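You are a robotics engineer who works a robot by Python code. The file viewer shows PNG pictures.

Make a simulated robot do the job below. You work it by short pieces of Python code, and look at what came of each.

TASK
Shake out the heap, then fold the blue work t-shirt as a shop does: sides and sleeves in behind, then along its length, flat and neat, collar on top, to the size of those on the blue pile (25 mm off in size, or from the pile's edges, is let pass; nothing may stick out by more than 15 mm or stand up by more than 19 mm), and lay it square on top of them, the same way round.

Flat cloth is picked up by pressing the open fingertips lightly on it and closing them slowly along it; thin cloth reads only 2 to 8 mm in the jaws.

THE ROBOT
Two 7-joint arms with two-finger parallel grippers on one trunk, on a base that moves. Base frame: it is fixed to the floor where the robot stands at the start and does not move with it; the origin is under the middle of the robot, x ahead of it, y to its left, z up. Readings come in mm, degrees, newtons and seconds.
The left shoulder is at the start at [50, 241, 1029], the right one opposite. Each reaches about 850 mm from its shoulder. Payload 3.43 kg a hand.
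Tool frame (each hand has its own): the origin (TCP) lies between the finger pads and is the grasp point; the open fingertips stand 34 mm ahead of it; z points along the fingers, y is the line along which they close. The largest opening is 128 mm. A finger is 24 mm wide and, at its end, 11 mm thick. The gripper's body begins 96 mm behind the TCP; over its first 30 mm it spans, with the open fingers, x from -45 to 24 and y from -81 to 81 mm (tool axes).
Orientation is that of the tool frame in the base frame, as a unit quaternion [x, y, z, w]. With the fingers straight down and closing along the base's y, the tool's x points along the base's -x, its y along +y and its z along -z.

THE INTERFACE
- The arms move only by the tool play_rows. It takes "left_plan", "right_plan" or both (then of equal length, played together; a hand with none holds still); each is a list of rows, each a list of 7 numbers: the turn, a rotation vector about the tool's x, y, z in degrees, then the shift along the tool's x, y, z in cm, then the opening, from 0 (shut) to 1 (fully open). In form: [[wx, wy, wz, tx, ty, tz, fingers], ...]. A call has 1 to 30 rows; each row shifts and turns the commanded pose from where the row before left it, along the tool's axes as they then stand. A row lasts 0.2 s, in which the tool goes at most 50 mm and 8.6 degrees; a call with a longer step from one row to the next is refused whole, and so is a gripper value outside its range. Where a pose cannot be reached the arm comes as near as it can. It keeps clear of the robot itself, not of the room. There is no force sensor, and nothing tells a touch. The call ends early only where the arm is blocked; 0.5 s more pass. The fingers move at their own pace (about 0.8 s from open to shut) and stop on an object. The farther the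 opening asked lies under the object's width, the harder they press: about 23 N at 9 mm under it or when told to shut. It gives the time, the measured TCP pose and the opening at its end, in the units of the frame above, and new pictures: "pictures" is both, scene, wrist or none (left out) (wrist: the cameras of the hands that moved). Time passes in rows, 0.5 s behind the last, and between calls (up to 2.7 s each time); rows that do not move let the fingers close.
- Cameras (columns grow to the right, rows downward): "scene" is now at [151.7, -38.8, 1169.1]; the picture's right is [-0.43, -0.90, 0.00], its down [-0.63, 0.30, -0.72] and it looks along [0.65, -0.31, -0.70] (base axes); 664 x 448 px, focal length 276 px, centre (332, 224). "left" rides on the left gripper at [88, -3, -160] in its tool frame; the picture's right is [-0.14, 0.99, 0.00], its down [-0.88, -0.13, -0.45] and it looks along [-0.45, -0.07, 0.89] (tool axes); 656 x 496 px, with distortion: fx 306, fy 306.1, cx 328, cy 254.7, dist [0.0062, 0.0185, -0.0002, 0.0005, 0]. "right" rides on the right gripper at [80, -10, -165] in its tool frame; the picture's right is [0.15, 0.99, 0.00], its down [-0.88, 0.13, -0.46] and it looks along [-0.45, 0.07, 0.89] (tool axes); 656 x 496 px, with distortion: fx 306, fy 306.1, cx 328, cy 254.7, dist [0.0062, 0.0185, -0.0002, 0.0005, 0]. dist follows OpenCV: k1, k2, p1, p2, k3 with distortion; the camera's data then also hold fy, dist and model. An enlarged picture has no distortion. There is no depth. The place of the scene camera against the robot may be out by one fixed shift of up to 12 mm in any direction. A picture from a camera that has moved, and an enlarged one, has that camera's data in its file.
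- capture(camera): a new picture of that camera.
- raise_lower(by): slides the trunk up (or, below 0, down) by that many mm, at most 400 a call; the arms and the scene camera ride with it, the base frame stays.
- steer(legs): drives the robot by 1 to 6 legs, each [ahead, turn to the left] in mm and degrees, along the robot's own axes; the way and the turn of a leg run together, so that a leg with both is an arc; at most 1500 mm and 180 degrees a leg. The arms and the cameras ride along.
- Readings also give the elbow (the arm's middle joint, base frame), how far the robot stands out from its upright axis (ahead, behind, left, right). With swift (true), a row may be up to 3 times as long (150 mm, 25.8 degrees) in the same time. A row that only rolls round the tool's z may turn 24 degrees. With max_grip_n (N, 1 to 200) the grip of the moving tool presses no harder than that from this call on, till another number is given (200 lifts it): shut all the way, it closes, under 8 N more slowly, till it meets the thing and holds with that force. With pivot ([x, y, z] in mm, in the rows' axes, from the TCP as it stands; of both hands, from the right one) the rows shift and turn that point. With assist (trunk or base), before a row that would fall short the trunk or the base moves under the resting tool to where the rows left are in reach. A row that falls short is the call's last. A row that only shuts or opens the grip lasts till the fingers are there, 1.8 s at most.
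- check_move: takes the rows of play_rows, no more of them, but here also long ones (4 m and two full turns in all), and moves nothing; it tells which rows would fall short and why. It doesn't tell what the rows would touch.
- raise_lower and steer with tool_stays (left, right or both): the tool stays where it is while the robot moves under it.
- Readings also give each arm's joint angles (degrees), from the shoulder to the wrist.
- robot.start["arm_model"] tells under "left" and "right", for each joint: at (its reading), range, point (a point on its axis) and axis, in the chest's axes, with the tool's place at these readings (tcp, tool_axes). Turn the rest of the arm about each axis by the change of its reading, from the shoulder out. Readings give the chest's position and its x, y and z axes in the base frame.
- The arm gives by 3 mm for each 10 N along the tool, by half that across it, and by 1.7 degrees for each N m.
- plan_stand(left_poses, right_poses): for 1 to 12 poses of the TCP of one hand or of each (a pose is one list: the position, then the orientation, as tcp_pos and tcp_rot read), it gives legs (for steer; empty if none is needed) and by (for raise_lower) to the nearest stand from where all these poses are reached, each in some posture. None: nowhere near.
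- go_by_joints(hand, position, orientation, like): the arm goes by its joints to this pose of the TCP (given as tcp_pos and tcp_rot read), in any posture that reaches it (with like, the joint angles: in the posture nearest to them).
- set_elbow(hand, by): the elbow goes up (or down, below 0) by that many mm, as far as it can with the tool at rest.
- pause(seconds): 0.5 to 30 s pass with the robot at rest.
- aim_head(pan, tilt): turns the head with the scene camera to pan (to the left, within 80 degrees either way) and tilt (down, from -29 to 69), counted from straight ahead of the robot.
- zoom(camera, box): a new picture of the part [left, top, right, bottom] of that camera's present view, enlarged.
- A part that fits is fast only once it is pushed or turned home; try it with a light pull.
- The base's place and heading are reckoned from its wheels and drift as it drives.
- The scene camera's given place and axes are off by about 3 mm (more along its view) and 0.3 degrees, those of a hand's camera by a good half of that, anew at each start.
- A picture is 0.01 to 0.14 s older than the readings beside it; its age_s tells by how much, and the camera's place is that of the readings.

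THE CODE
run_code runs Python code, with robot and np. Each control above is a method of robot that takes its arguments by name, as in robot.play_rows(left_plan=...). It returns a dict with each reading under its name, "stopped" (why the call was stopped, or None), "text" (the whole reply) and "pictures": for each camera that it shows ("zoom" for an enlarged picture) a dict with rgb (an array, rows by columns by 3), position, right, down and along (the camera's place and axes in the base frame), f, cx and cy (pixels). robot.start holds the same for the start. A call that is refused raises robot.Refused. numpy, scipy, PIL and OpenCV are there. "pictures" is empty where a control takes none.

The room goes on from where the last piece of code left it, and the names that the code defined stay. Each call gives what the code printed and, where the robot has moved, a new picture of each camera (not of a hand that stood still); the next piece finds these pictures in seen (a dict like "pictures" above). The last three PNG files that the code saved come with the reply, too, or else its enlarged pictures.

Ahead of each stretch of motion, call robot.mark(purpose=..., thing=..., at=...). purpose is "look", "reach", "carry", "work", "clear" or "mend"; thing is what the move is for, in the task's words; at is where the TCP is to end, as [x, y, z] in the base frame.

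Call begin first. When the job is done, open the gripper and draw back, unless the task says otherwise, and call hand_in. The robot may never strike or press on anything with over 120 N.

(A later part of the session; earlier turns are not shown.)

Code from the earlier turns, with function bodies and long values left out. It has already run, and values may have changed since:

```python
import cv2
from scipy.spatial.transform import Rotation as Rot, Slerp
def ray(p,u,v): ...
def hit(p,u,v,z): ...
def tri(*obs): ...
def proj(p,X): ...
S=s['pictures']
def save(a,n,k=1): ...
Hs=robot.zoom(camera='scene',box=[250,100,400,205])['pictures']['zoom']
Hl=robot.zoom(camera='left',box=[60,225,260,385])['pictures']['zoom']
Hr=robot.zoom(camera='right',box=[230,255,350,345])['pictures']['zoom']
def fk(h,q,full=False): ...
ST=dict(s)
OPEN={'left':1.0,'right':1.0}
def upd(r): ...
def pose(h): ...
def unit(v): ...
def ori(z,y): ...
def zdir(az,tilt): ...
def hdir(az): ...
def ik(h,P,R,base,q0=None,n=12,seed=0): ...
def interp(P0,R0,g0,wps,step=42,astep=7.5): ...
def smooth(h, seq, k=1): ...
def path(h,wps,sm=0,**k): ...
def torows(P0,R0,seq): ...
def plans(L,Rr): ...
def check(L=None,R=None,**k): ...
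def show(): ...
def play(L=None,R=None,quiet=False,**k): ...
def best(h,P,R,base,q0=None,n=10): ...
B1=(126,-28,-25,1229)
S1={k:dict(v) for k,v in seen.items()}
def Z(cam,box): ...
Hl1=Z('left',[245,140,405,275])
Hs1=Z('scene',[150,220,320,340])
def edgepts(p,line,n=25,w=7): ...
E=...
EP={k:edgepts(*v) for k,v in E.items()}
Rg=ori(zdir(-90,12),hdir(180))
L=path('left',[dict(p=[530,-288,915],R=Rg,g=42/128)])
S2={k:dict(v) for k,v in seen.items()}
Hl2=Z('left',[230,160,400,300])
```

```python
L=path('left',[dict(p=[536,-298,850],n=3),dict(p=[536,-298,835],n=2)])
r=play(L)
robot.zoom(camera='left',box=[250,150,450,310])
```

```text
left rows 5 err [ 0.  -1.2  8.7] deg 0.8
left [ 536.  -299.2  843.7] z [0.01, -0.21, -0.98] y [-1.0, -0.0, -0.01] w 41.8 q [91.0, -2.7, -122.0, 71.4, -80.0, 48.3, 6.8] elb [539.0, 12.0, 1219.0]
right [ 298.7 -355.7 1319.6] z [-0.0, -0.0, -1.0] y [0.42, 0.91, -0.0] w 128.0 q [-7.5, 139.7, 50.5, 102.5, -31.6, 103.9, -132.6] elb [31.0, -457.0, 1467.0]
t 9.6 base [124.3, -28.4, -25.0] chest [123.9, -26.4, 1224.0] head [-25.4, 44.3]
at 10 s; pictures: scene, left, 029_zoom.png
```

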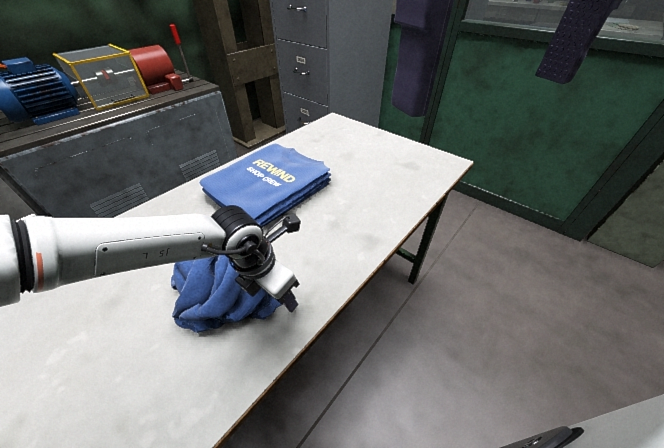

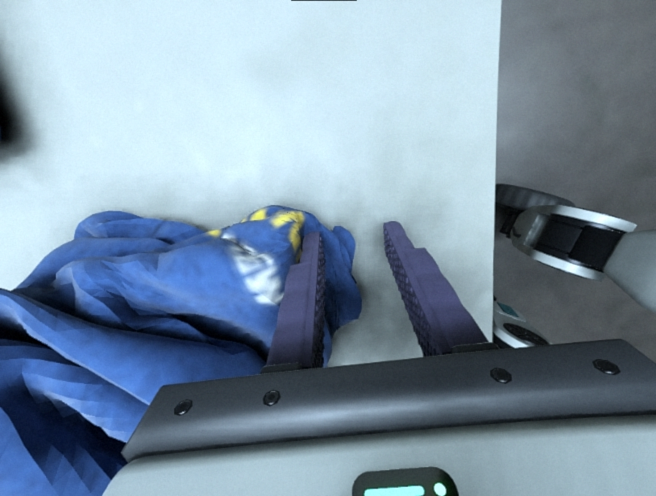

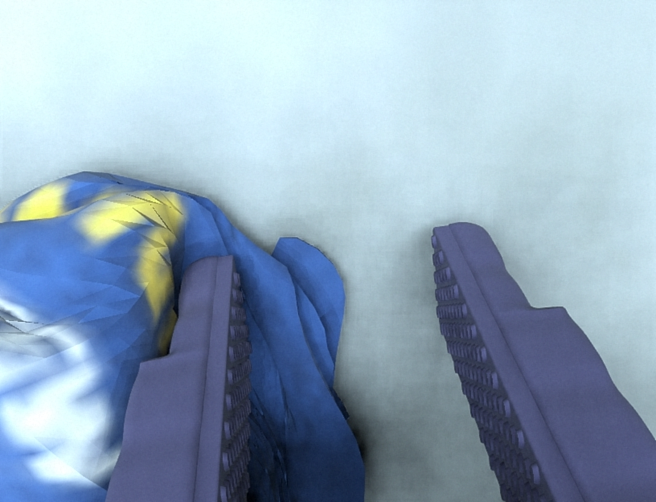

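```python
robot.mark(purpose='reach',thing='blue work t-shirt, its shoulder',at=[536,-298,838])
rows=[[0,0,0,0,0,0,g] for g in (0.26,0.19,0.12,0.05,0,0,0)]
r=upd(robot.play_rows(left_plan=rows));OPEN['left']=0;show()
robot.zoom(camera='left',box=[250,150,450,310])
```

```text
left [ 542.6 -299.6  843.6] z [0.02, -0.21, -0.98] y [-1.0, 0.0, -0.02] w 8.0 q [91.0, -2.4, -121.9, 70.9, -80.0, 48.3, 5.9] elb [540.0, 14.0, 1218.0]
right [ 299.7 -356.1 1319.6] z [-0.0, -0.0, -1.0] y [0.42, 0.91, -0.0] w 128.0 q [-7.4, 139.8, 50.5, 102.4, -31.6, 104.0, -132.6] elb [31.0, -457.0, 1467.0]
t 16.8 base [124.4, -28.5, -25.0] chest [124.9, -26.8, 1223.6] head [-25.4, 44.3]
at 17 s; pictures: scene, left, 032_zoom.png
```

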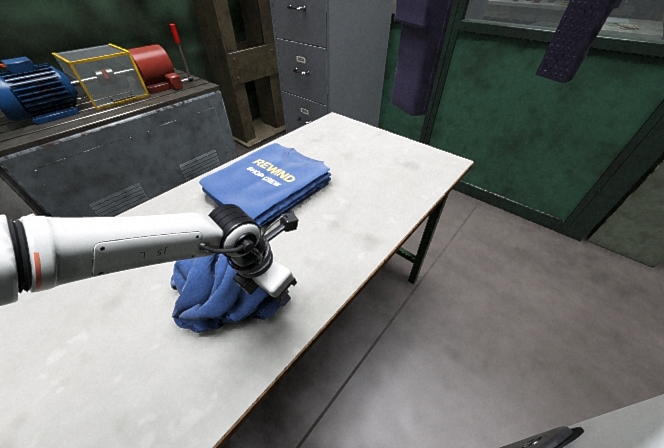

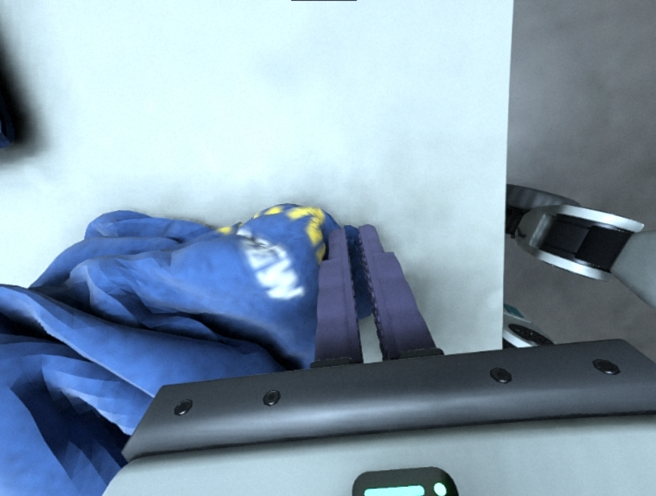

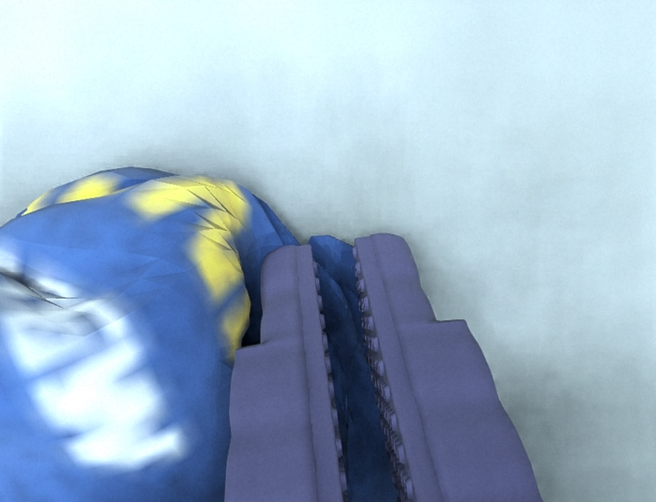

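```python
Rh=ori(zdir(-65,80),hdir(205))
L=path('left',[dict(p=[555,-285,940],R=Rg,n=4),dict(p=[640,-200,1300],R=ori(zdir(-80,45),hdir(190))),dict(p=[690,-150,1660],R=Rh)],sm=1)
c=check(L)
if 'every row' in c['text']:
    robot.mark(purpose='work',thing='shake out the blue work t-shirt: lift it to hang',at=[690,-150,1660])
    r=play(L)
    r=upd(robot.aim_head(pan=15,tilt=12))
```

```text
every row is in reach
left rows 23 err [ 7.7 -2.7 -9.5] deg 1.1
left [ 697.7 -152.7 1650.5] z [0.41, -0.89, -0.19] y [-0.91, -0.42, 0.01] w 0.0 q [142.1, 23.6, -85.2, 41.1, -58.5, 63.3, -7.2] elb [478.0, 192.0, 1455.0]
right [ 300.5 -356.7 1319.3] z [-0.0, -0.0, -1.0] y [0.42, 0.91, -0.0] w 128.0 q [-7.4, 139.8, 50.5, 102.4, -31.6, 104.0, -132.6] elb [31.0, -457.0, 1467.0]
t 22.0 base [124.4, -28.5, -25.0] chest [125.6, -27.4, 1223.8] head [-25.4, 44.3]
at 23 s; pictures: scene, left
```

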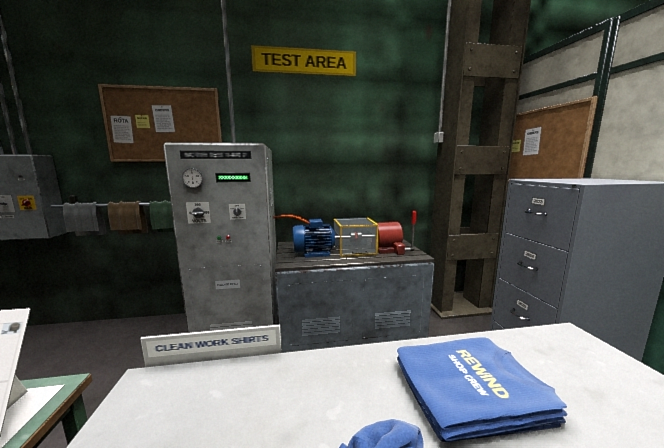

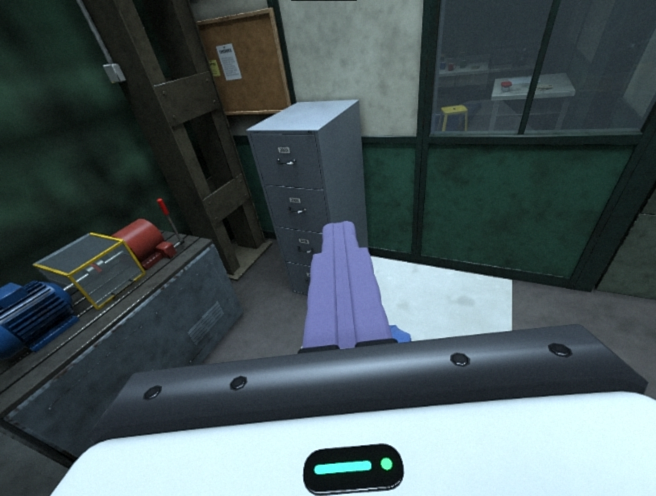

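```python
robot.mark(purpose='mend',thing='blue work t-shirt slipped from the pinch: look at the heap',at=[698,-153,1650])
r=upd(robot.aim_head(pan=5,tilt=52))
S3={'scene':r['pictures']['scene'],'right':robot.capture(camera='right')['pictures']['right']}
u=proj(S3['scene'],[630,-220,830])[0][0];print(u)
Hs3=Z('scene',[u[0]-90,u[1]-70,u[0]+90,u[1]+60])
Hr3=Z('right',[340,210,470,330])
```

```text
[333.9 231.2]
at 25 s; pictures: scene, 040_zoom.png, 041_zoom.png
```

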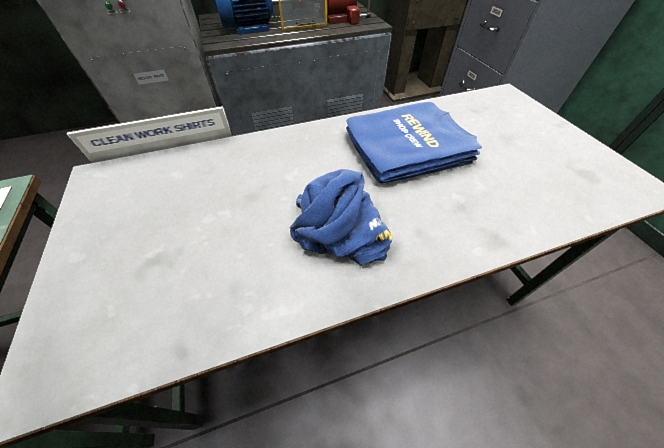

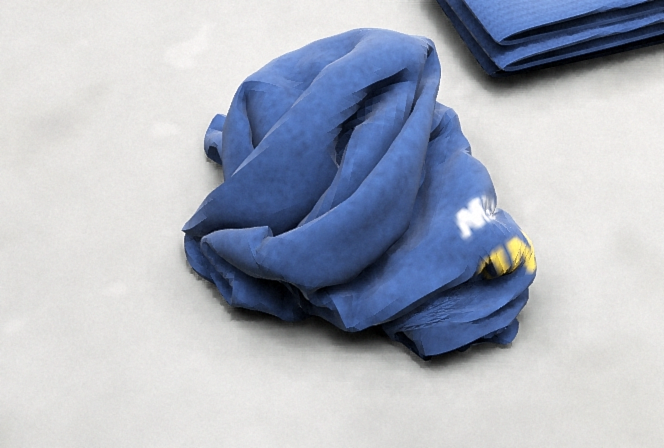

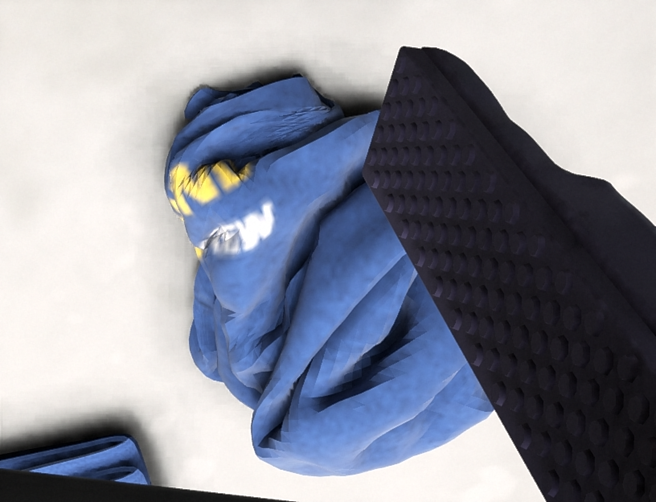

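```python
print('neck',tri((Hs3,427,358),(Hr3,302,75)),'lobe',tri((Hs3,512,344),(Hr3,200,88)),'Y',tri((Hs3,520,255),(Hr3,190,188)),'collar',tri((Hs3,430,312),(Hr3,290,125)))
# keep track of the commanded pose, which carries over between calls
def rowsT(P,R,rows):
    for w in rows:
        P=P+R.apply(np.array(w[3:6])*10);R=R*Rot.from_rotvec(np.radians(w[:3]))
    return P,R
def meas(h): return np.array(ST[h+'_tcp_pos'],float),Rot.from_quat(ST[h+'_tcp_rot'])
CMD={h:meas(h) for h in('left','right')}
def pose(h): return CMD[h]
def sync(*hs):
    for h in hs or('left','right'): CMD[h]=meas(h)
def show():
    for h in('left','right'):
        P,R=meas(h);M=R.as_matrix()
        print(h,P,'z',np.round(M[:,2],2).tolist(),'y',np.round(M[:,1],2).tolist(),'w',ST[h+'_width'],'q',ST[h+'_joint angles'],'elb',ST[h+'_elbow'])
    print('t',ST['t'],'base',ST['robot x, y, heading'],'chest',ST['chest position'],'head',ST['head pan, tilt'])
def play(L=None,R=None,quiet=False,**k):
    d,n=plans(L,R);m=int(np.ceil(n/30));c=int(np.ceil(n/m))
    for i in range(0,n,c):
        r=upd(robot.play_rows(**{a:b[i:i+c] for a,b in d.items()},**k))
        for h in('left','right'):
            if h+'_plan' in d:
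                OPEN[h]=d[h+'_plan'][i:i+c][-1][6];CMD[h]=rowsT(*CMD[h],d[h+'_plan'][i:i+c])
        if r.get('stopped'): print(r['text']);sync();break
    for h,q in(('left',L),('right',R)):
        if q and not quiet: print(h,'rows',n,'err',meas(h)[0]-q[-1][0],'deg %.1f'%np.degrees((meas(h)[1].inv()*q[-1][1]).magnitude()))
    if not quiet: show()
    return r
a=np.radians(12)
Rg2=ori([np.sin(a),-0.10,-np.cos(a)],[-np.cos(a),0,-np.sin(a)])
L=path('left',[dict(p=[620,-220,1280],R=ori(zdir(-75,42),hdir(190)),g=0.3),dict(p=[530,-288,925],R=Rg2,g=72/128)],sm=1,step=47,astep=8)
c=check(L)
if 'every row' in c['text']:
    robot.mark(purpose='mend',thing='blue work t-shirt, grip its shoulder again, deeper',at=[542,-294,838])
    r=play(L);sync()
    Hl4=Z('left',[230,140,450,320])
```

```text
neck (array([ 536.6, -250. ,  807.7]), [0.0, 0.0]) lobe (array([ 528. , -307.1,  807.5]), [0.5, 0.5]) Y (array([ 568.4, -326.7,  845.6]), [0.4, 0.4]) collar (array([ 562.1, -262.9,  816.7]), [1.1, 1.1])
every row is in reach
left rows 17 err [-1.2 -1.4  0.4] deg 0.3
left [ 528.8 -289.4  925.4] z [0.21, -0.1, -0.97] y [-0.98, -0.0, -0.21] w 72.2 q [105.7, -7.0, -122.0, 81.6, -82.3, 58.4, 20.0] elb [519.0, -3.0, 1296.0]
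right [ 300.2 -356.7 1319.4] z [-0.0, -0.0, -1.0] y [0.42, 0.91, -0.0] w 128.0 q [-7.4, 139.8, 50.5, 102.3, -31.6, 104.0, -132.6] elb [31.0, -457.0, 1467.0]
t 28.8 base [124.3, -28.5, -25.0] chest [125.4, -27.3, 1223.6] head [5.0, 51.9]
at 29 s; pictures: scene, left, 045_zoom.png
```

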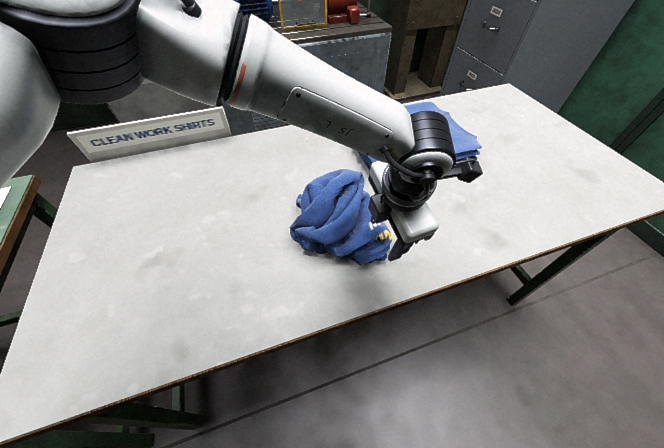

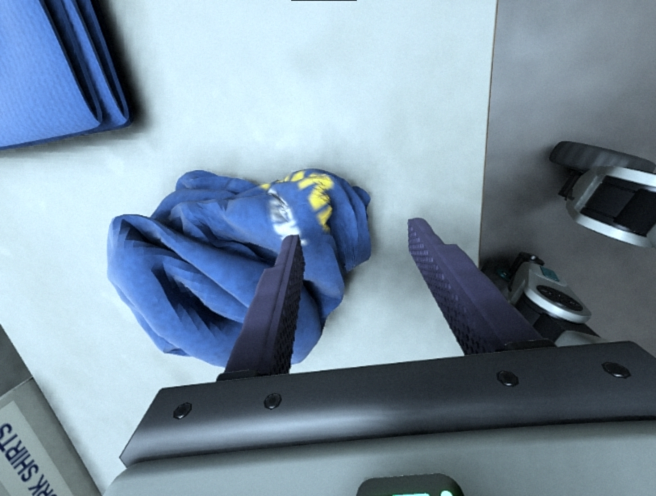

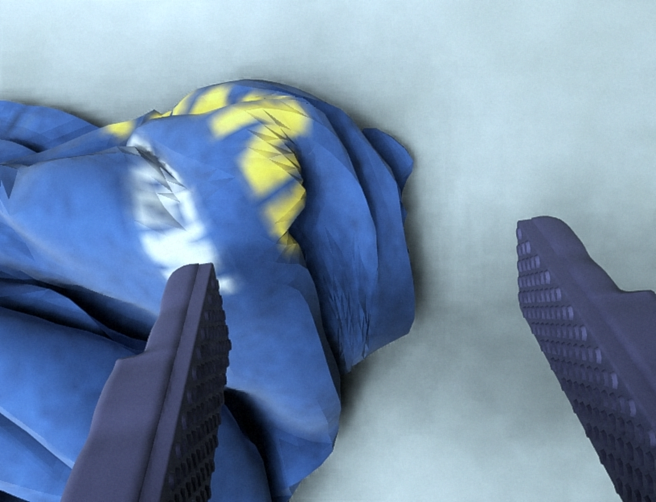

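```python
L=path('left',[dict(p=[532,-300,852],n=3),dict(p=[532,-301,839],n=2),dict(p=[541,-301,834],g=0,n=8),dict(p=[541,-301,834.5],n=2)])
r=play(L)
Z('left',[250,150,450,310])
if ST['left_width']>3:
    L=path('left',[dict(p=[548,-298,870],n=3),dict(p=[565,-285,960],n=3)])
    r=play(L)
    Z('left',[250,150,450,310])
```

```text
left rows 15 err [ 3.5 -1.2  9.9] deg 0.9
left [ 544.5 -302.2  844.4] z [0.23, -0.1, -0.97] y [-0.97, -0.0, -0.23] w 7.8 q [91.4, -9.4, -122.9, 70.3, -92.9, 57.0, 18.6] elb [519.0, -18.0, 1220.0]
right [ 299.1 -355.8 1319.6] z [-0.0, -0.0, -1.0] y [0.42, 0.91, -0.0] w 128.0 q [-7.4, 139.8, 50.5, 102.4, -31.6, 104.0, -132.6] elb [31.0, -457.0, 1466.0]
t 32.0 base [124.4, -28.5, -25.0] chest [124.4, -26.5, 1223.5] head [5.0, 51.9]
left rows 6 err [0.6 0.1 0.3] deg 0.2
left [ 565.6 -284.9  960.3] z [0.21, -0.1, -0.97] y [-0.98, 0.0, -0.21] w 4.4 q [103.8, -0.9, -114.4, 78.9, -84.6, 65.8, 12.7] elb [537.0, 23.0, 1289.0]
right [ 300.3 -356.9 1319.4] z [-0.0, -0.0, -1.0] y [0.42, 0.91, -0.0] w 128.0 q [-7.4, 139.8, 50.6, 102.3, -31.5, 104.1, -132.6] elb [31.0, -457.0, 1466.0]
t 33.8 base [124.3, -28.5, -25.0] chest [125.5, -27.5, 1223.4] head [5.0, 51.9]
at 34 s; pictures: scene, left, 048_zoom.png, 050_zoom.png
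```

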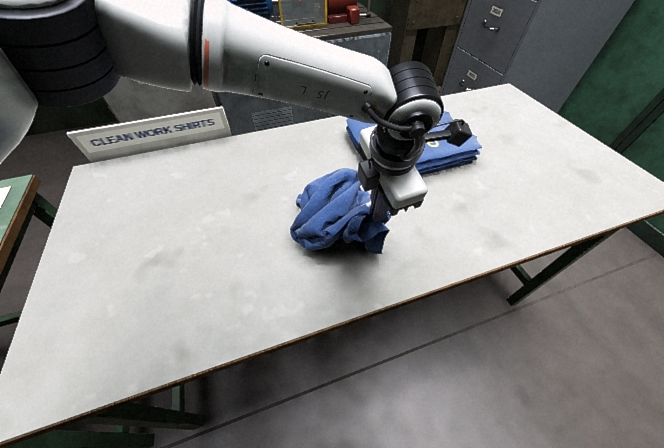

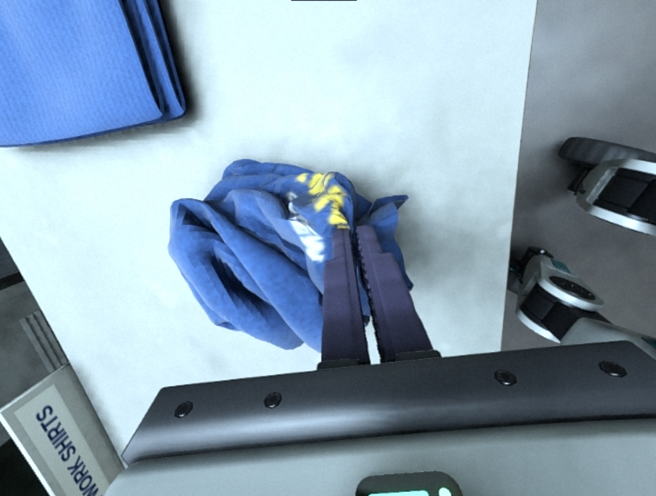

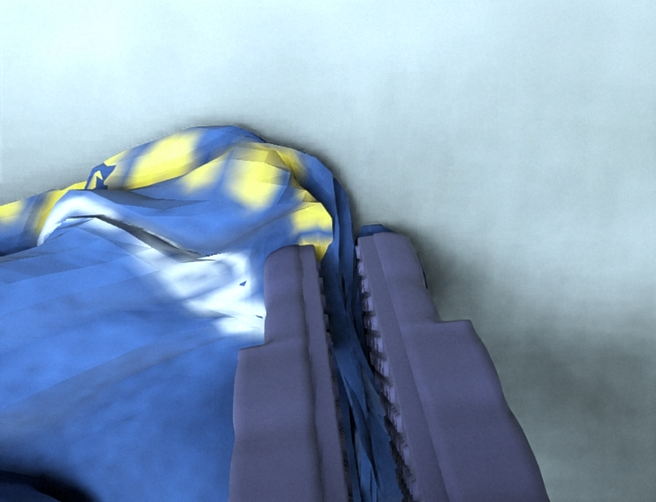

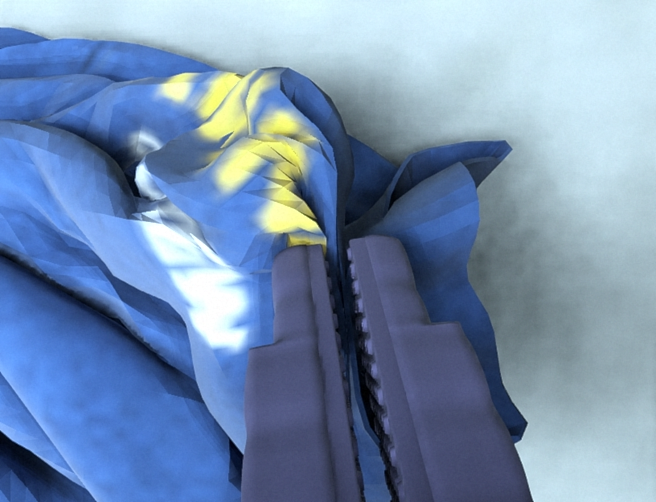

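```python
Rh=ori(zdir(-65,70),hdir(205))
L=path('left',[dict(p=[640,-205,1280],R=ori(zdir(-60,35),hdir(190))),dict(p=[680,-150,1580],R=Rh)],sm=1,step=38)
c=check(L)
if 'every row' in c['text']:
    robot.mark(purpose='work',thing='shake out the blue work t-shirt: lift it to hang',at=[680,-150,1580])
    r=play(L)
    r=upd(robot.aim_head(pan=15,tilt=20))
```

```text
every row is in reach
left rows 18 err [ 3.7 -0.1 -0.8] deg 0.4
left [ 683.7 -150.1 1579.2] z [0.4, -0.85, -0.35] y [-0.91, -0.42, 0.0] w 4.2 q [138.8, 30.7, -82.8, 57.8, -65.1, 67.8, 1.2] elb [495.0, 223.0, 1434.0]
right [ 300.4 -356.9 1319.3] z [-0.0, -0.0, -1.0] y [0.42, 0.91, -0.0] w 128.0 q [-7.4, 139.7, 50.5, 102.5, -31.6, 103.9, -132.6] elb [31.0, -457.0, 1467.0]
t 38.0 base [124.3, -28.5, -25.0] chest [125.5, -27.5, 1224.6] head [5.0, 51.9]
at 40 s; pictures: scene, left
```

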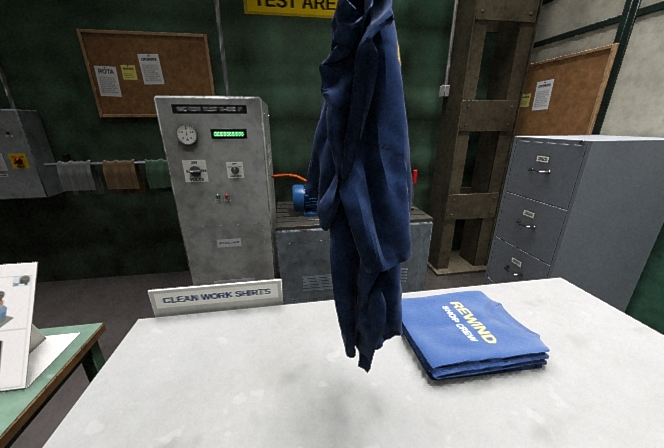

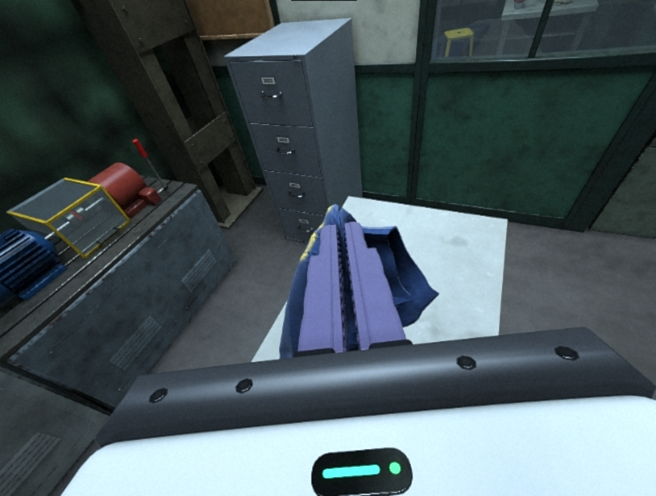

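```python
sync()
def bright(p,name,gam=0.55,k=1):
    a=(255*(p['rgb']/255.)**gam).astype(np.uint8);save(a,name,k)
S5={k:dict(v) for k,v in seen.items()}
U5=Z('scene',[250,0,470,150]);M5=Z('scene',[250,120,470,270]);D5=Z('scene',[250,235,470,385])
def stack(ps,name,gam=0.55,ax=0,crop=None):
    a=np.concatenate([p['rgb'] if crop is None else p['rgb'][:,crop[0]:crop[1]] for p in ps],ax);save((255*(a/255.)**gam).astype(np.uint8),name)
stack([U5,M5,D5],'hang.png')
L5=Z('left',[260,170,470,370]);bright(L5,'l5.png')
for u,v in [(367,372),(350,357),(383,270),(410,262),(322,225),(320,68)]:
    o,d=ray(S5['scene'],u,v);t=((np.array([697,-180])-o[:2])@d[:2])/(d[:2]@d[:2]);print((u,v),o+t*d)
print(S5['scene']['position'])
```

```text
(367, 372) [ 685.4 -212.9  946. ]
(350, 357) [ 696.9 -180.5  978.4]
(383, 270) [ 677.9 -228.  1176.8]
(410, 262) [ 654.2 -262.5 1201.1]
(322, 225) [ 703.7 -129.7 1253.8]
(320, 68) [ 703.7 -129.8 1476. ]
[ 292.   -74.7 1406.8]
at 41 s; pictures: hang.png, l5.png
```

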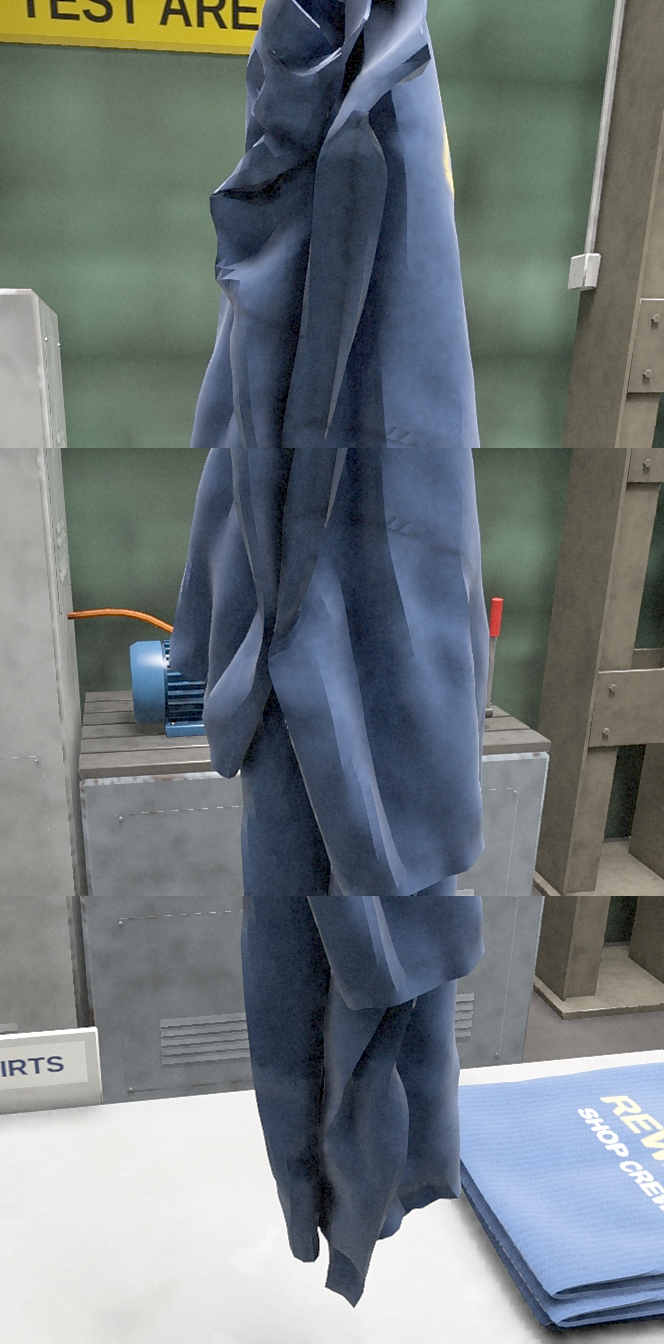

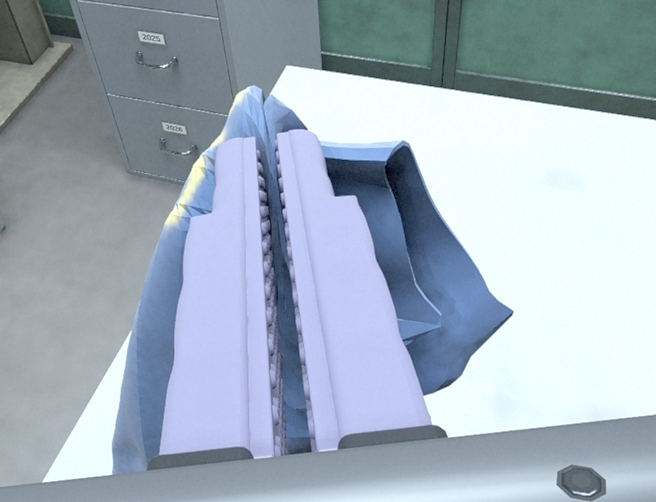

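```python
def oriup(az,el):
    z=zdir(az,90+el);return ori(z,hdir(az-90))
Ra=oriup(60,15)
C0=np.array([685,-213,946+120.])
Pp=C0+[0,0,15]-170*Ra.as_matrix()[:,2]
print(Pp)
Rr=path('right',[dict(p=Pp,R=Ra,g=0.8)],astep=8)
L=path('left',[dict(p=[684,-150,1700],R=ori(zdir(-65,78),hdir(205)),n=len(Rr)-6)])
print(len(Rr))
c=check(L,Rr)
best('right',Pp,Ra,B1,ST['right_joint angles'])
```

```text
[ 602.9 -355.2 1037. ]
17
left hand would fall short: row 10, 11 (row 10: the arm is stretched; short by 6.0 mm and 0.0 degrees; no clear posture reaches the last pose from here; it does with the base 200.0 mm ahead and 0.0 to the left; it does with the tool turned by [-9.0, -6.0, 10.0] degrees about the base axes; with assist the robot looks for a place from which the rows are in reach)
right hand would fall short: row 13, 14, 15, 16, 17 (row 13: joint 1, 2 at its end (1 is at the shoulder); short by 16.0 mm and 5.0 degrees; another posture of the arm reaches the last pose; with assist the robot looks for a place from which the rows are in reach)
  ok [  68.   33. -100.   52.   25.   76. -126.]
  ok [ 38.  12.  -6.  52. -62.  88. -91.]
  ok [ 39.  17. -17.  52. -51.  84. -95.]
  ok [  43.   25.  -38.   52.  -31.   78. -102.]
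min err 0.0
at 41 s; pictures: scene
```

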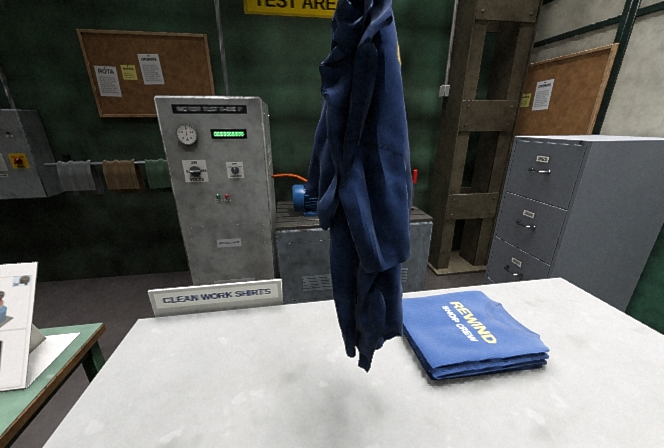

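```python
Ra=oriup(62,0)
Pp=np.array([685,-213,985.])-200*Ra.as_matrix()[:,2];print(Pp)
best('right',Pp,Ra,B1,[55,35,-50,60,-20,80,-100],n=6)
o=ik('right',Pp,Ra,B1,[55,35,-50,60,-20,80,-100],n=1)[0][1]
P,O,pts,ax=fk('right',o,True);print('elbow',Rot.from_euler('z',-25,degrees=True).apply(pts[3])+[126,-28,1224])
robot.mark(purpose='reach',thing='blue work t-shirt, hem corner',at=[685,-213,975])
r=upd(robot.go_by_joints(hand='right',position=Pp.tolist(),orientation=Ra.as_quat().tolist(),like=[float(x) for x in o]));sync('right');show()
```

```text
[ 591.1 -389.6  985. ]
  ok [  53.   31.  -57.   44.  -28.   80. -105.]
  ok [  62.   34.  -84.   44.   -4.   78. -114.]
  ok [ 43.  16.  -6.  44. -75.  94. -93.]
min err 0.0
elbow [ 211.5 -494.4 1066.1]
left [ 683.3 -149.7 1579.1] z [0.39, -0.85, -0.34] y [-0.91, -0.42, 0.01] w 4.2 q [138.7, 30.9, -82.7, 57.9, -65.0, 67.6, 1.3] elb [495.0, 224.0, 1433.0]
right [ 590.8 -389.8  984.8] z [0.47, 0.88, 0.0] y [0.88, -0.47, 0.0] w 128.0 q [52.0, 31.5, -54.6, 45.1, -29.1, 79.9, -103.8] elb [209.0, -495.0, 1065.0]
t 45.1 base [124.3, -28.5, -25.0] chest [125.4, -27.6, 1223.8] head [14.9, 20.0]
at 45 s; pictures: scene, right
```

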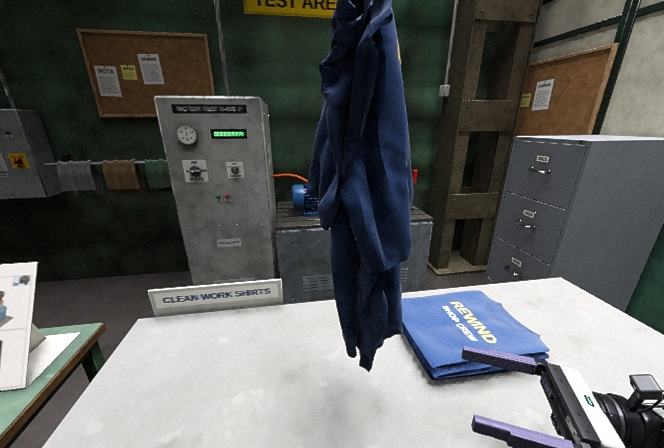

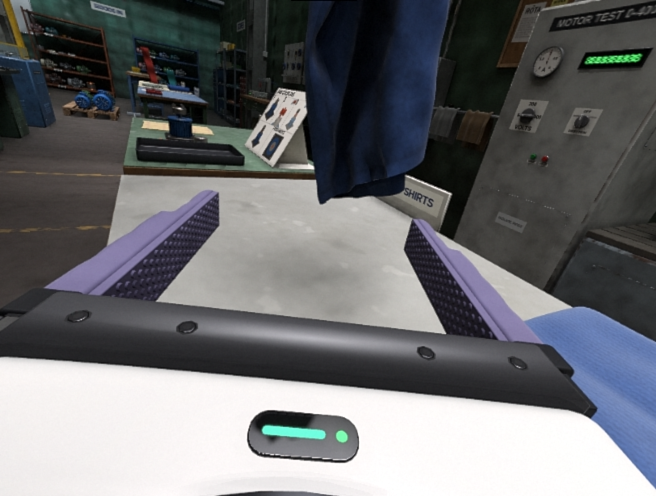

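```python
OPEN['right']=1.0
S6={k:dict(v) for k,v in seen.items()}
card=Z('right',[235,80,325,175]);bright(card,'card.png',0.9)
R6=Z('right',[270,60,470,220]);bright(R6,'r6.png')
D6=Z('scene',[300,280,450,380]);bright(D6,'d6.png')
```

```text
at 45 s; pictures: card.png, r6.png, d6.png
```

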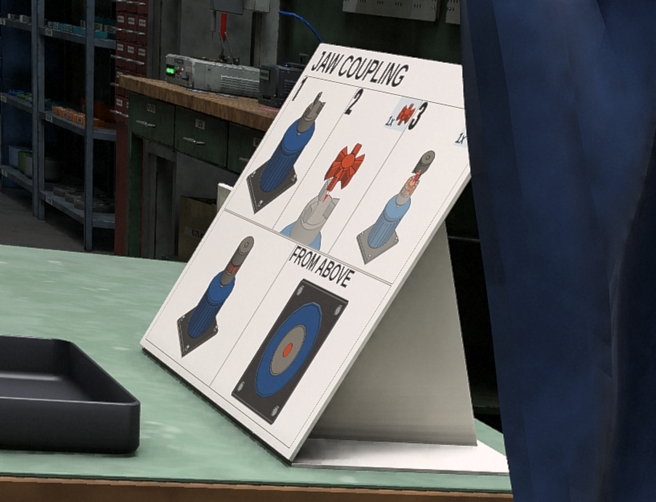

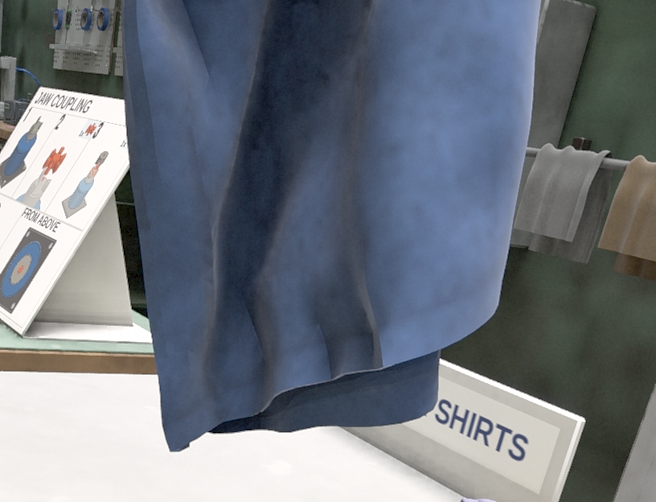

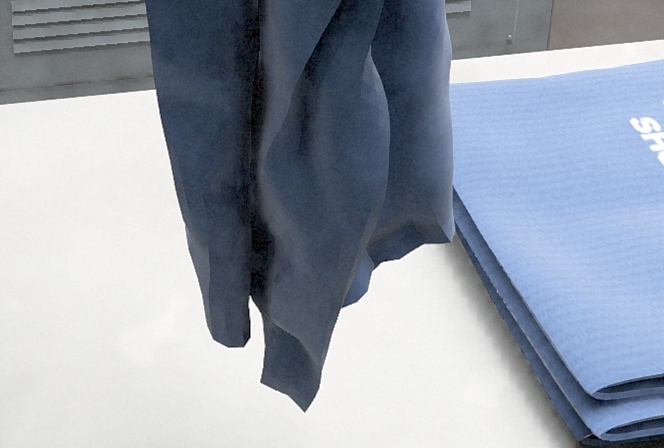

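```python
for a in [(305,411),(261,382),(230,347),(322,370),(453,241),(350,305)]:
    for b in [(172,451),(188,443),(265,410),(382,365),(497,312),(436,410)]:
        X,e=tri((D6,*a),(R6,*b))
        if e[0]<5: print(a,b,X,e)
D6b=Z('scene',[335,325,395,380]);bright(D6b,'d6b.png',0.45)
R6b=Z('right',[300,150,380,212]);bright(R6b,'r6b.png',0.45)
```

```text
(305, 411) (172, 451) [ 687.  -217.3  944.2] [1.5, 1.5]
(305, 411) (188, 443) [ 690.2 -218.2  945.6] [4.9, 4.9]
(261, 382) (172, 451) [ 700.7 -200.9  941.6] [4.0, 4.0]
(261, 382) (188, 443) [ 704.2 -201.7  942.9] [0.4, 0.4]
(322, 370) (188, 443) [ 692.2 -226.5  953.7] [3.5, 3.5]
(453, 241) (382, 365) [ 715.2 -294.5 1000.3] [0.1, 0.1]
(453, 241) (436, 410) [ 732.  -303.2  987.1] [2.2, 2.2]
(350, 305) (265, 410) [ 710.7 -244.7  971.7] [2.5, 2.5]
at 45 s; pictures: d6b.png, r6b.png
```

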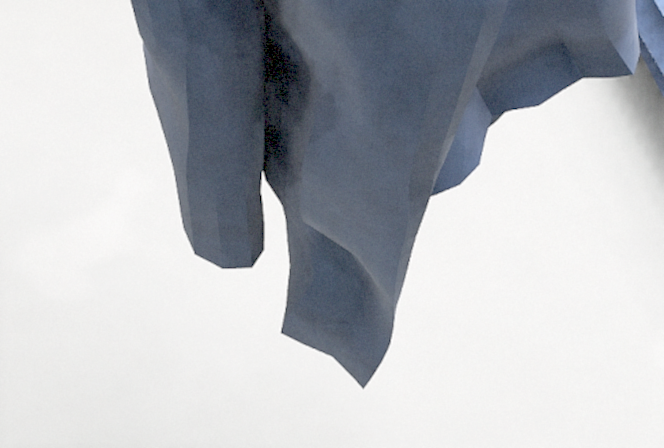

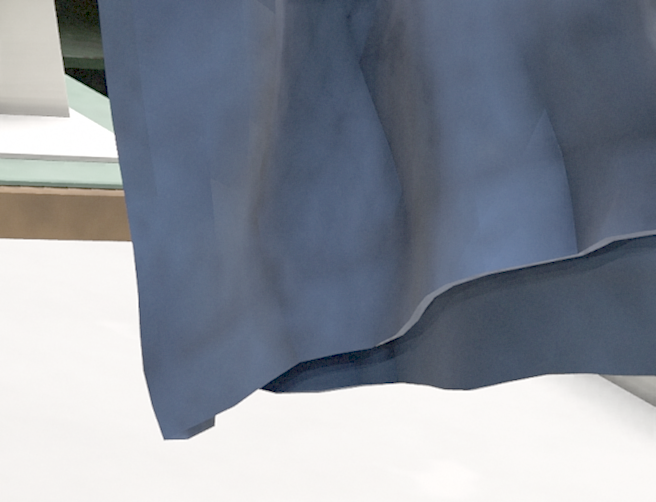

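```python
Rb=oriup(12,0)
Rr=path('right',[dict(p=[605,-262,972],R=oriup(22,0),g=68/128),dict(p=[645,-230,970],R=Rb,n=2),dict(p=[690,-220,970],n=3)],sm=1)
c=check(None,Rr)
if 'every row' in c['text']:
    robot.mark(purpose='reach',thing='blue work t-shirt, hem corner',at=[690,-220,970])
    r=play(None,Rr)
    bright(Z('right',[220,110,440,300]),'r7.png');bright(Z('scene',[300,300,450,400]),'s7.png')
```

```text
every row is in reach
right rows 11 err [ 1.2 -0.5  0.5] deg 0.1
left [ 683.3 -149.7 1579. ] z [0.39, -0.85, -0.34] y [-0.91, -0.42, 0.01] w 4.2 q [138.7, 30.9, -82.7, 57.9, -65.0, 67.6, 1.3] elb [495.0, 224.0, 1433.0]
right [ 691.2 -220.5  970.5] z [0.98, 0.21, 0.0] y [0.21, -0.98, 0.0] w 67.7 q [28.8, 14.8, -53.6, 88.3, -41.1, -14.4, -108.0] elb [185.0, -391.0, 963.0]
t 47.8 base [124.3, -28.5, -25.0] chest [125.5, -27.6, 1223.8] head [14.9, 20.0]
at 48 s; pictures: scene, right, r7.png, s7.png
```

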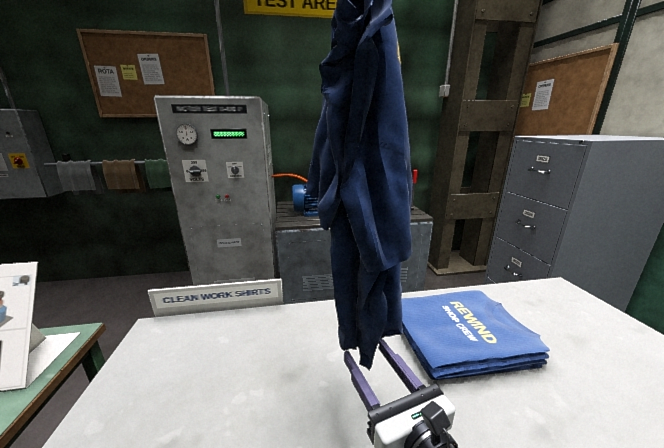

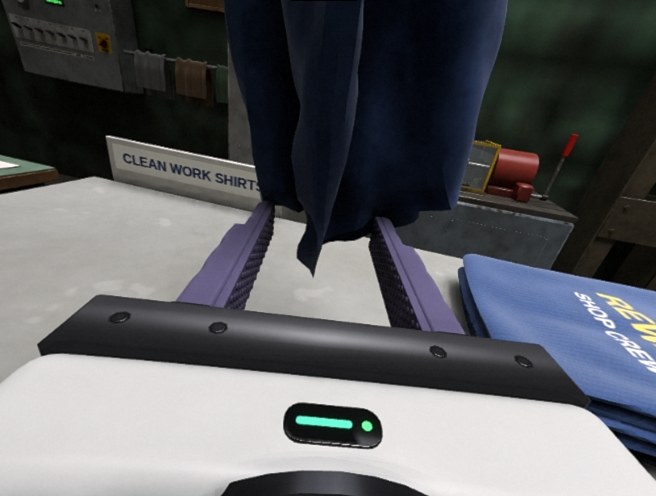

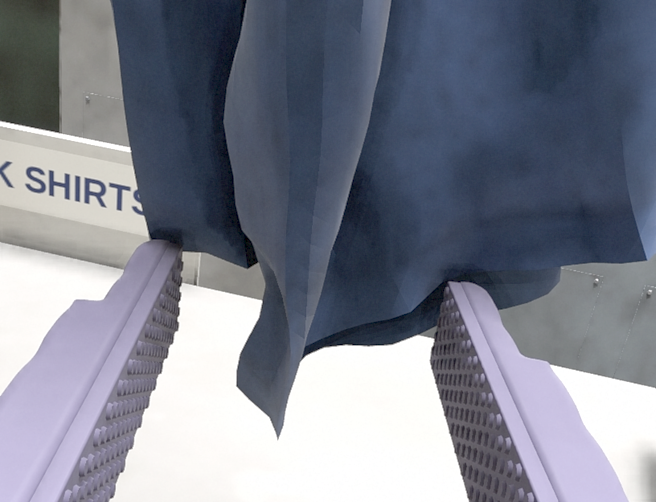

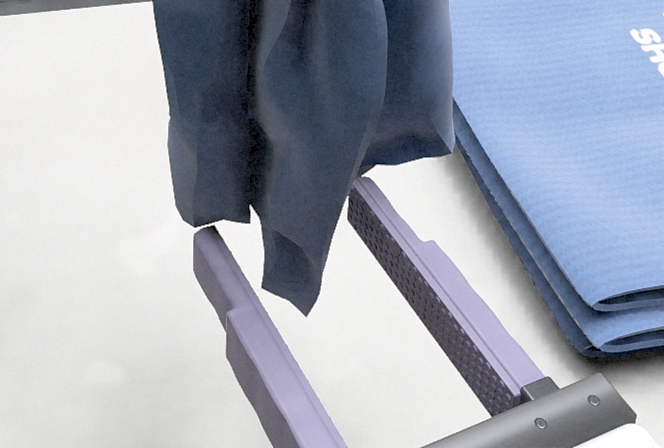

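```python
Rr=path('right',[dict(p=[684,-218,967],g=0.42,n=2),dict(p=[685,-216,968],g=0,n=4),dict(p=[686,-216,969],n=2)])
r=play(None,Rr)
bright(Z('right',[220,110,440,300]),'r7.png');bright(Z('scene',[300,300,450,400]),'s7.png')
```

```text
right rows 8 err [ 0.6 -0.4 -0.4] deg 0.0
left [ 683.5 -149.6 1578.9] z [0.39, -0.85, -0.34] y [-0.91, -0.42, 0.01] w 4.2 q [138.7, 30.9, -82.7, 57.9, -65.0, 67.6, 1.3] elb [495.0, 224.0, 1433.0]
right [ 686.6 -216.4  968.6] z [0.98, 0.21, 0.0] y [0.21, -0.98, 0.0] w 3.2 q [28.1, 14.9, -53.9, 89.2, -41.4, -15.1, -108.1] elb [182.0, -390.0, 961.0]
t 56.8 base [124.3, -28.5, -25.0] chest [125.6, -27.5, 1223.8] head [14.9, 20.0]
at 57 s; pictures: scene, right, r7.png, s7.png
```

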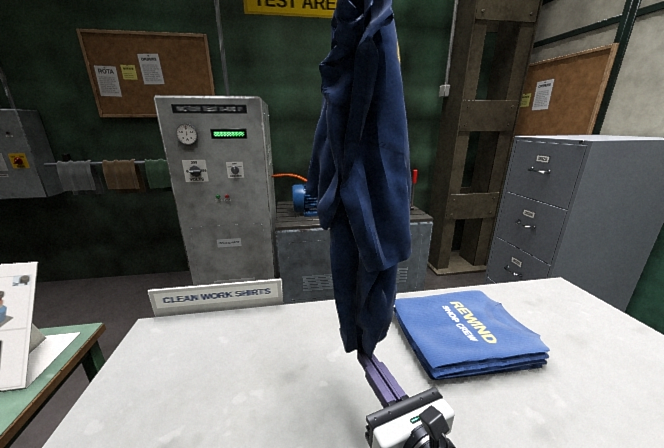

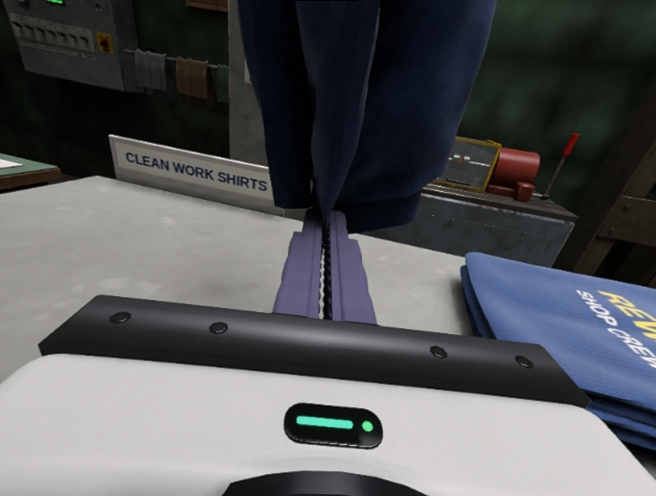

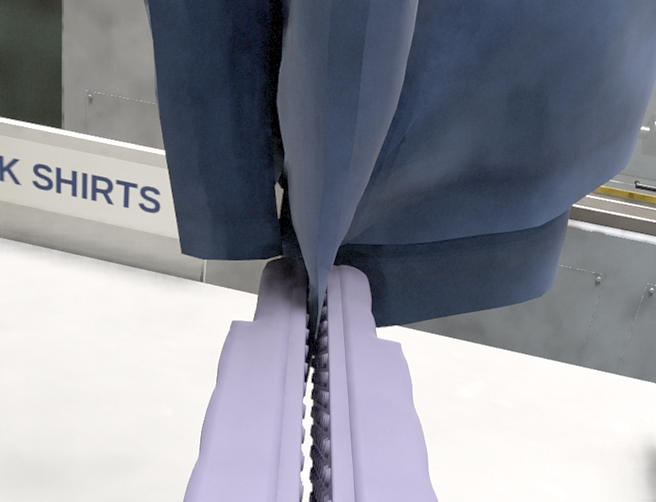

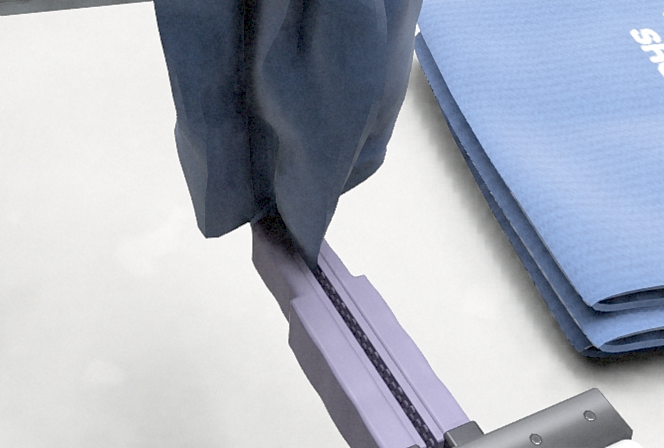

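```python
Rr1=ori(zdir(15,88),[0.2,-0.7,0.7]);print(Rr1.as_matrix()[:,0])
Rr1=ori(zdir(15,88),[0.2,-0.7,-0.7]);print(Rr1.as_matrix()[:,0])
for Rt in (ori(zdir(15,88),[0.2,-0.7,0.7]),oriup(25,0),):
    Rr=path('right',[dict(p=[660,-340,1150],R=Slerp([0,1],Rot.concatenate([Rb,Rt]))(0.5),n=7),dict(p=[650,-400,1430],R=Rt,n=9)],sm=1)
    L=path('left',[dict(p=[690,-30,1530],R=ori(zdir(-55,70),hdir(215)),n=7),dict(p=[690,110,1430],R=ori(zdir(-45,70),hdir(225)),n=9)],sm=1)
    print([round(np.linalg.norm(a[0]-b[0])) for a,b in zip(L,Rr)])
    c=check(L,Rr)
```

```text
[-0.2  0.7  0.7]
[ 0.2 -0.7  0.7]
[586, 561, 539, 521, 507, 497, 487, 475, 463, 455, 453, 455, 463, 475, 491, 512]
every row is in reach
[586, 561, 539, 521, 507, 497, 487, 475, 463, 455, 453, 455, 463, 475, 491, 512]
every row is in reach
at 57 s; pictures: scene
```

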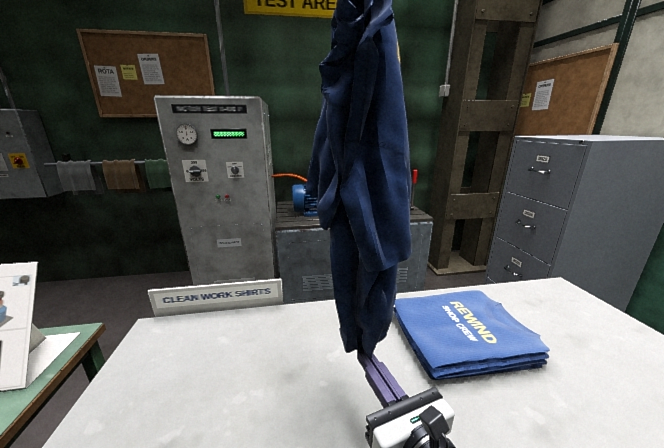

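```python
Rt=ori(zdir(15,88),[0.2,-0.6,0.8])
Rr=path('right',[dict(p=[660,-340,1150],R=Slerp([0,1],Rot.concatenate([Rb,Rt]))(0.5),n=7),dict(p=[660,-420,1450],R=Rt,n=10)],sm=1)
L=path('left',[dict(p=[690,-30,1540],R=ori(zdir(-55,70),hdir(215)),n=7),dict(p=[700,115,1450],R=ori(zdir(-45,70),hdir(225)),n=10)],sm=1)
c=check(L,Rr)
if 'every row' in c['text']:
    robot.mark(purpose='work',thing='shake out the blue work t-shirt: open it between the hands',at=[660,-420,1450])
    r=play(L,Rr)
```

```text
every row is in reach
left rows 17 err [ 0.7  0.4 -0.8] deg 0.4
right rows 17 err [ 1.4 -0.1  1.1] deg 0.5
left [ 700.7  115.4 1449.2] z [0.66, -0.67, -0.34] y [-0.71, -0.7, 0.0] w 4.2 q [142.8, 78.5, -86.2, 100.3, -76.6, 72.1, 10.4] elb [441.0, 423.0, 1290.0]
right [ 661.4 -420.1 1451.1] z [0.97, 0.25, -0.04] y [0.19, -0.59, 0.78] w 3.2 q [150.3, 33.9, -141.5, 83.1, 36.0, 13.3, -131.4] elb [133.0, -476.0, 1446.0]
t 60.7 base [124.3, -28.5, -25.0] chest [125.6, -27.2, 1224.1] head [14.9, 20.0]
at 61 s; pictures: scene, right, left
```

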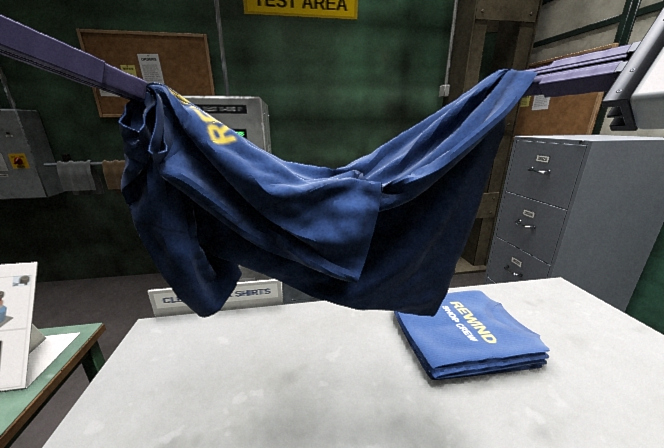

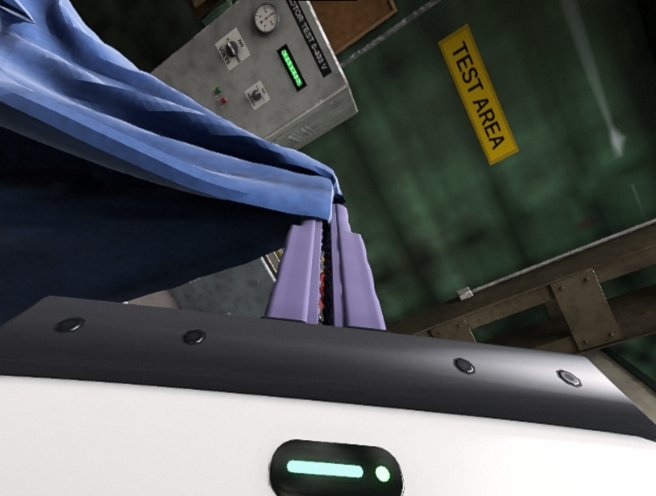

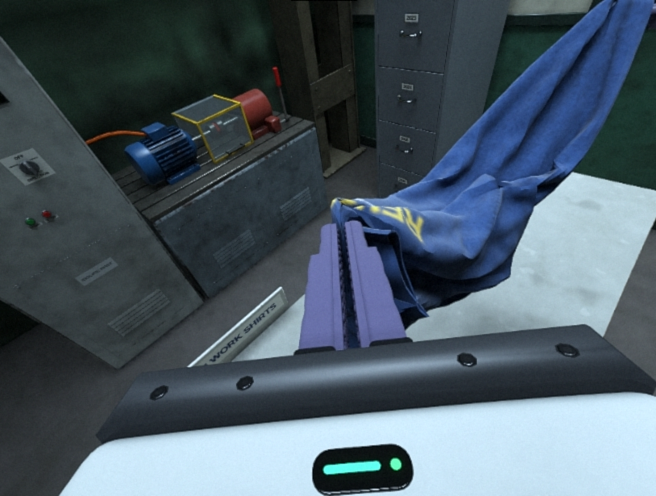

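```python
S8={k:dict(v) for k,v in seen.items()}
A8=Z('scene',[100,60,400,330]);bright(A8,'a8.png',0.5,1.5)
B8=Z('scene',[290,50,560,330]);bright(B8,'b8.png',0.5,1.5)
L8=Z('left',[320,100,600,340]);bright(L8,'l8.png',0.7,1.5)
```

```text
at 63 s; pictures: a8.png, b8.png, l8.png
```

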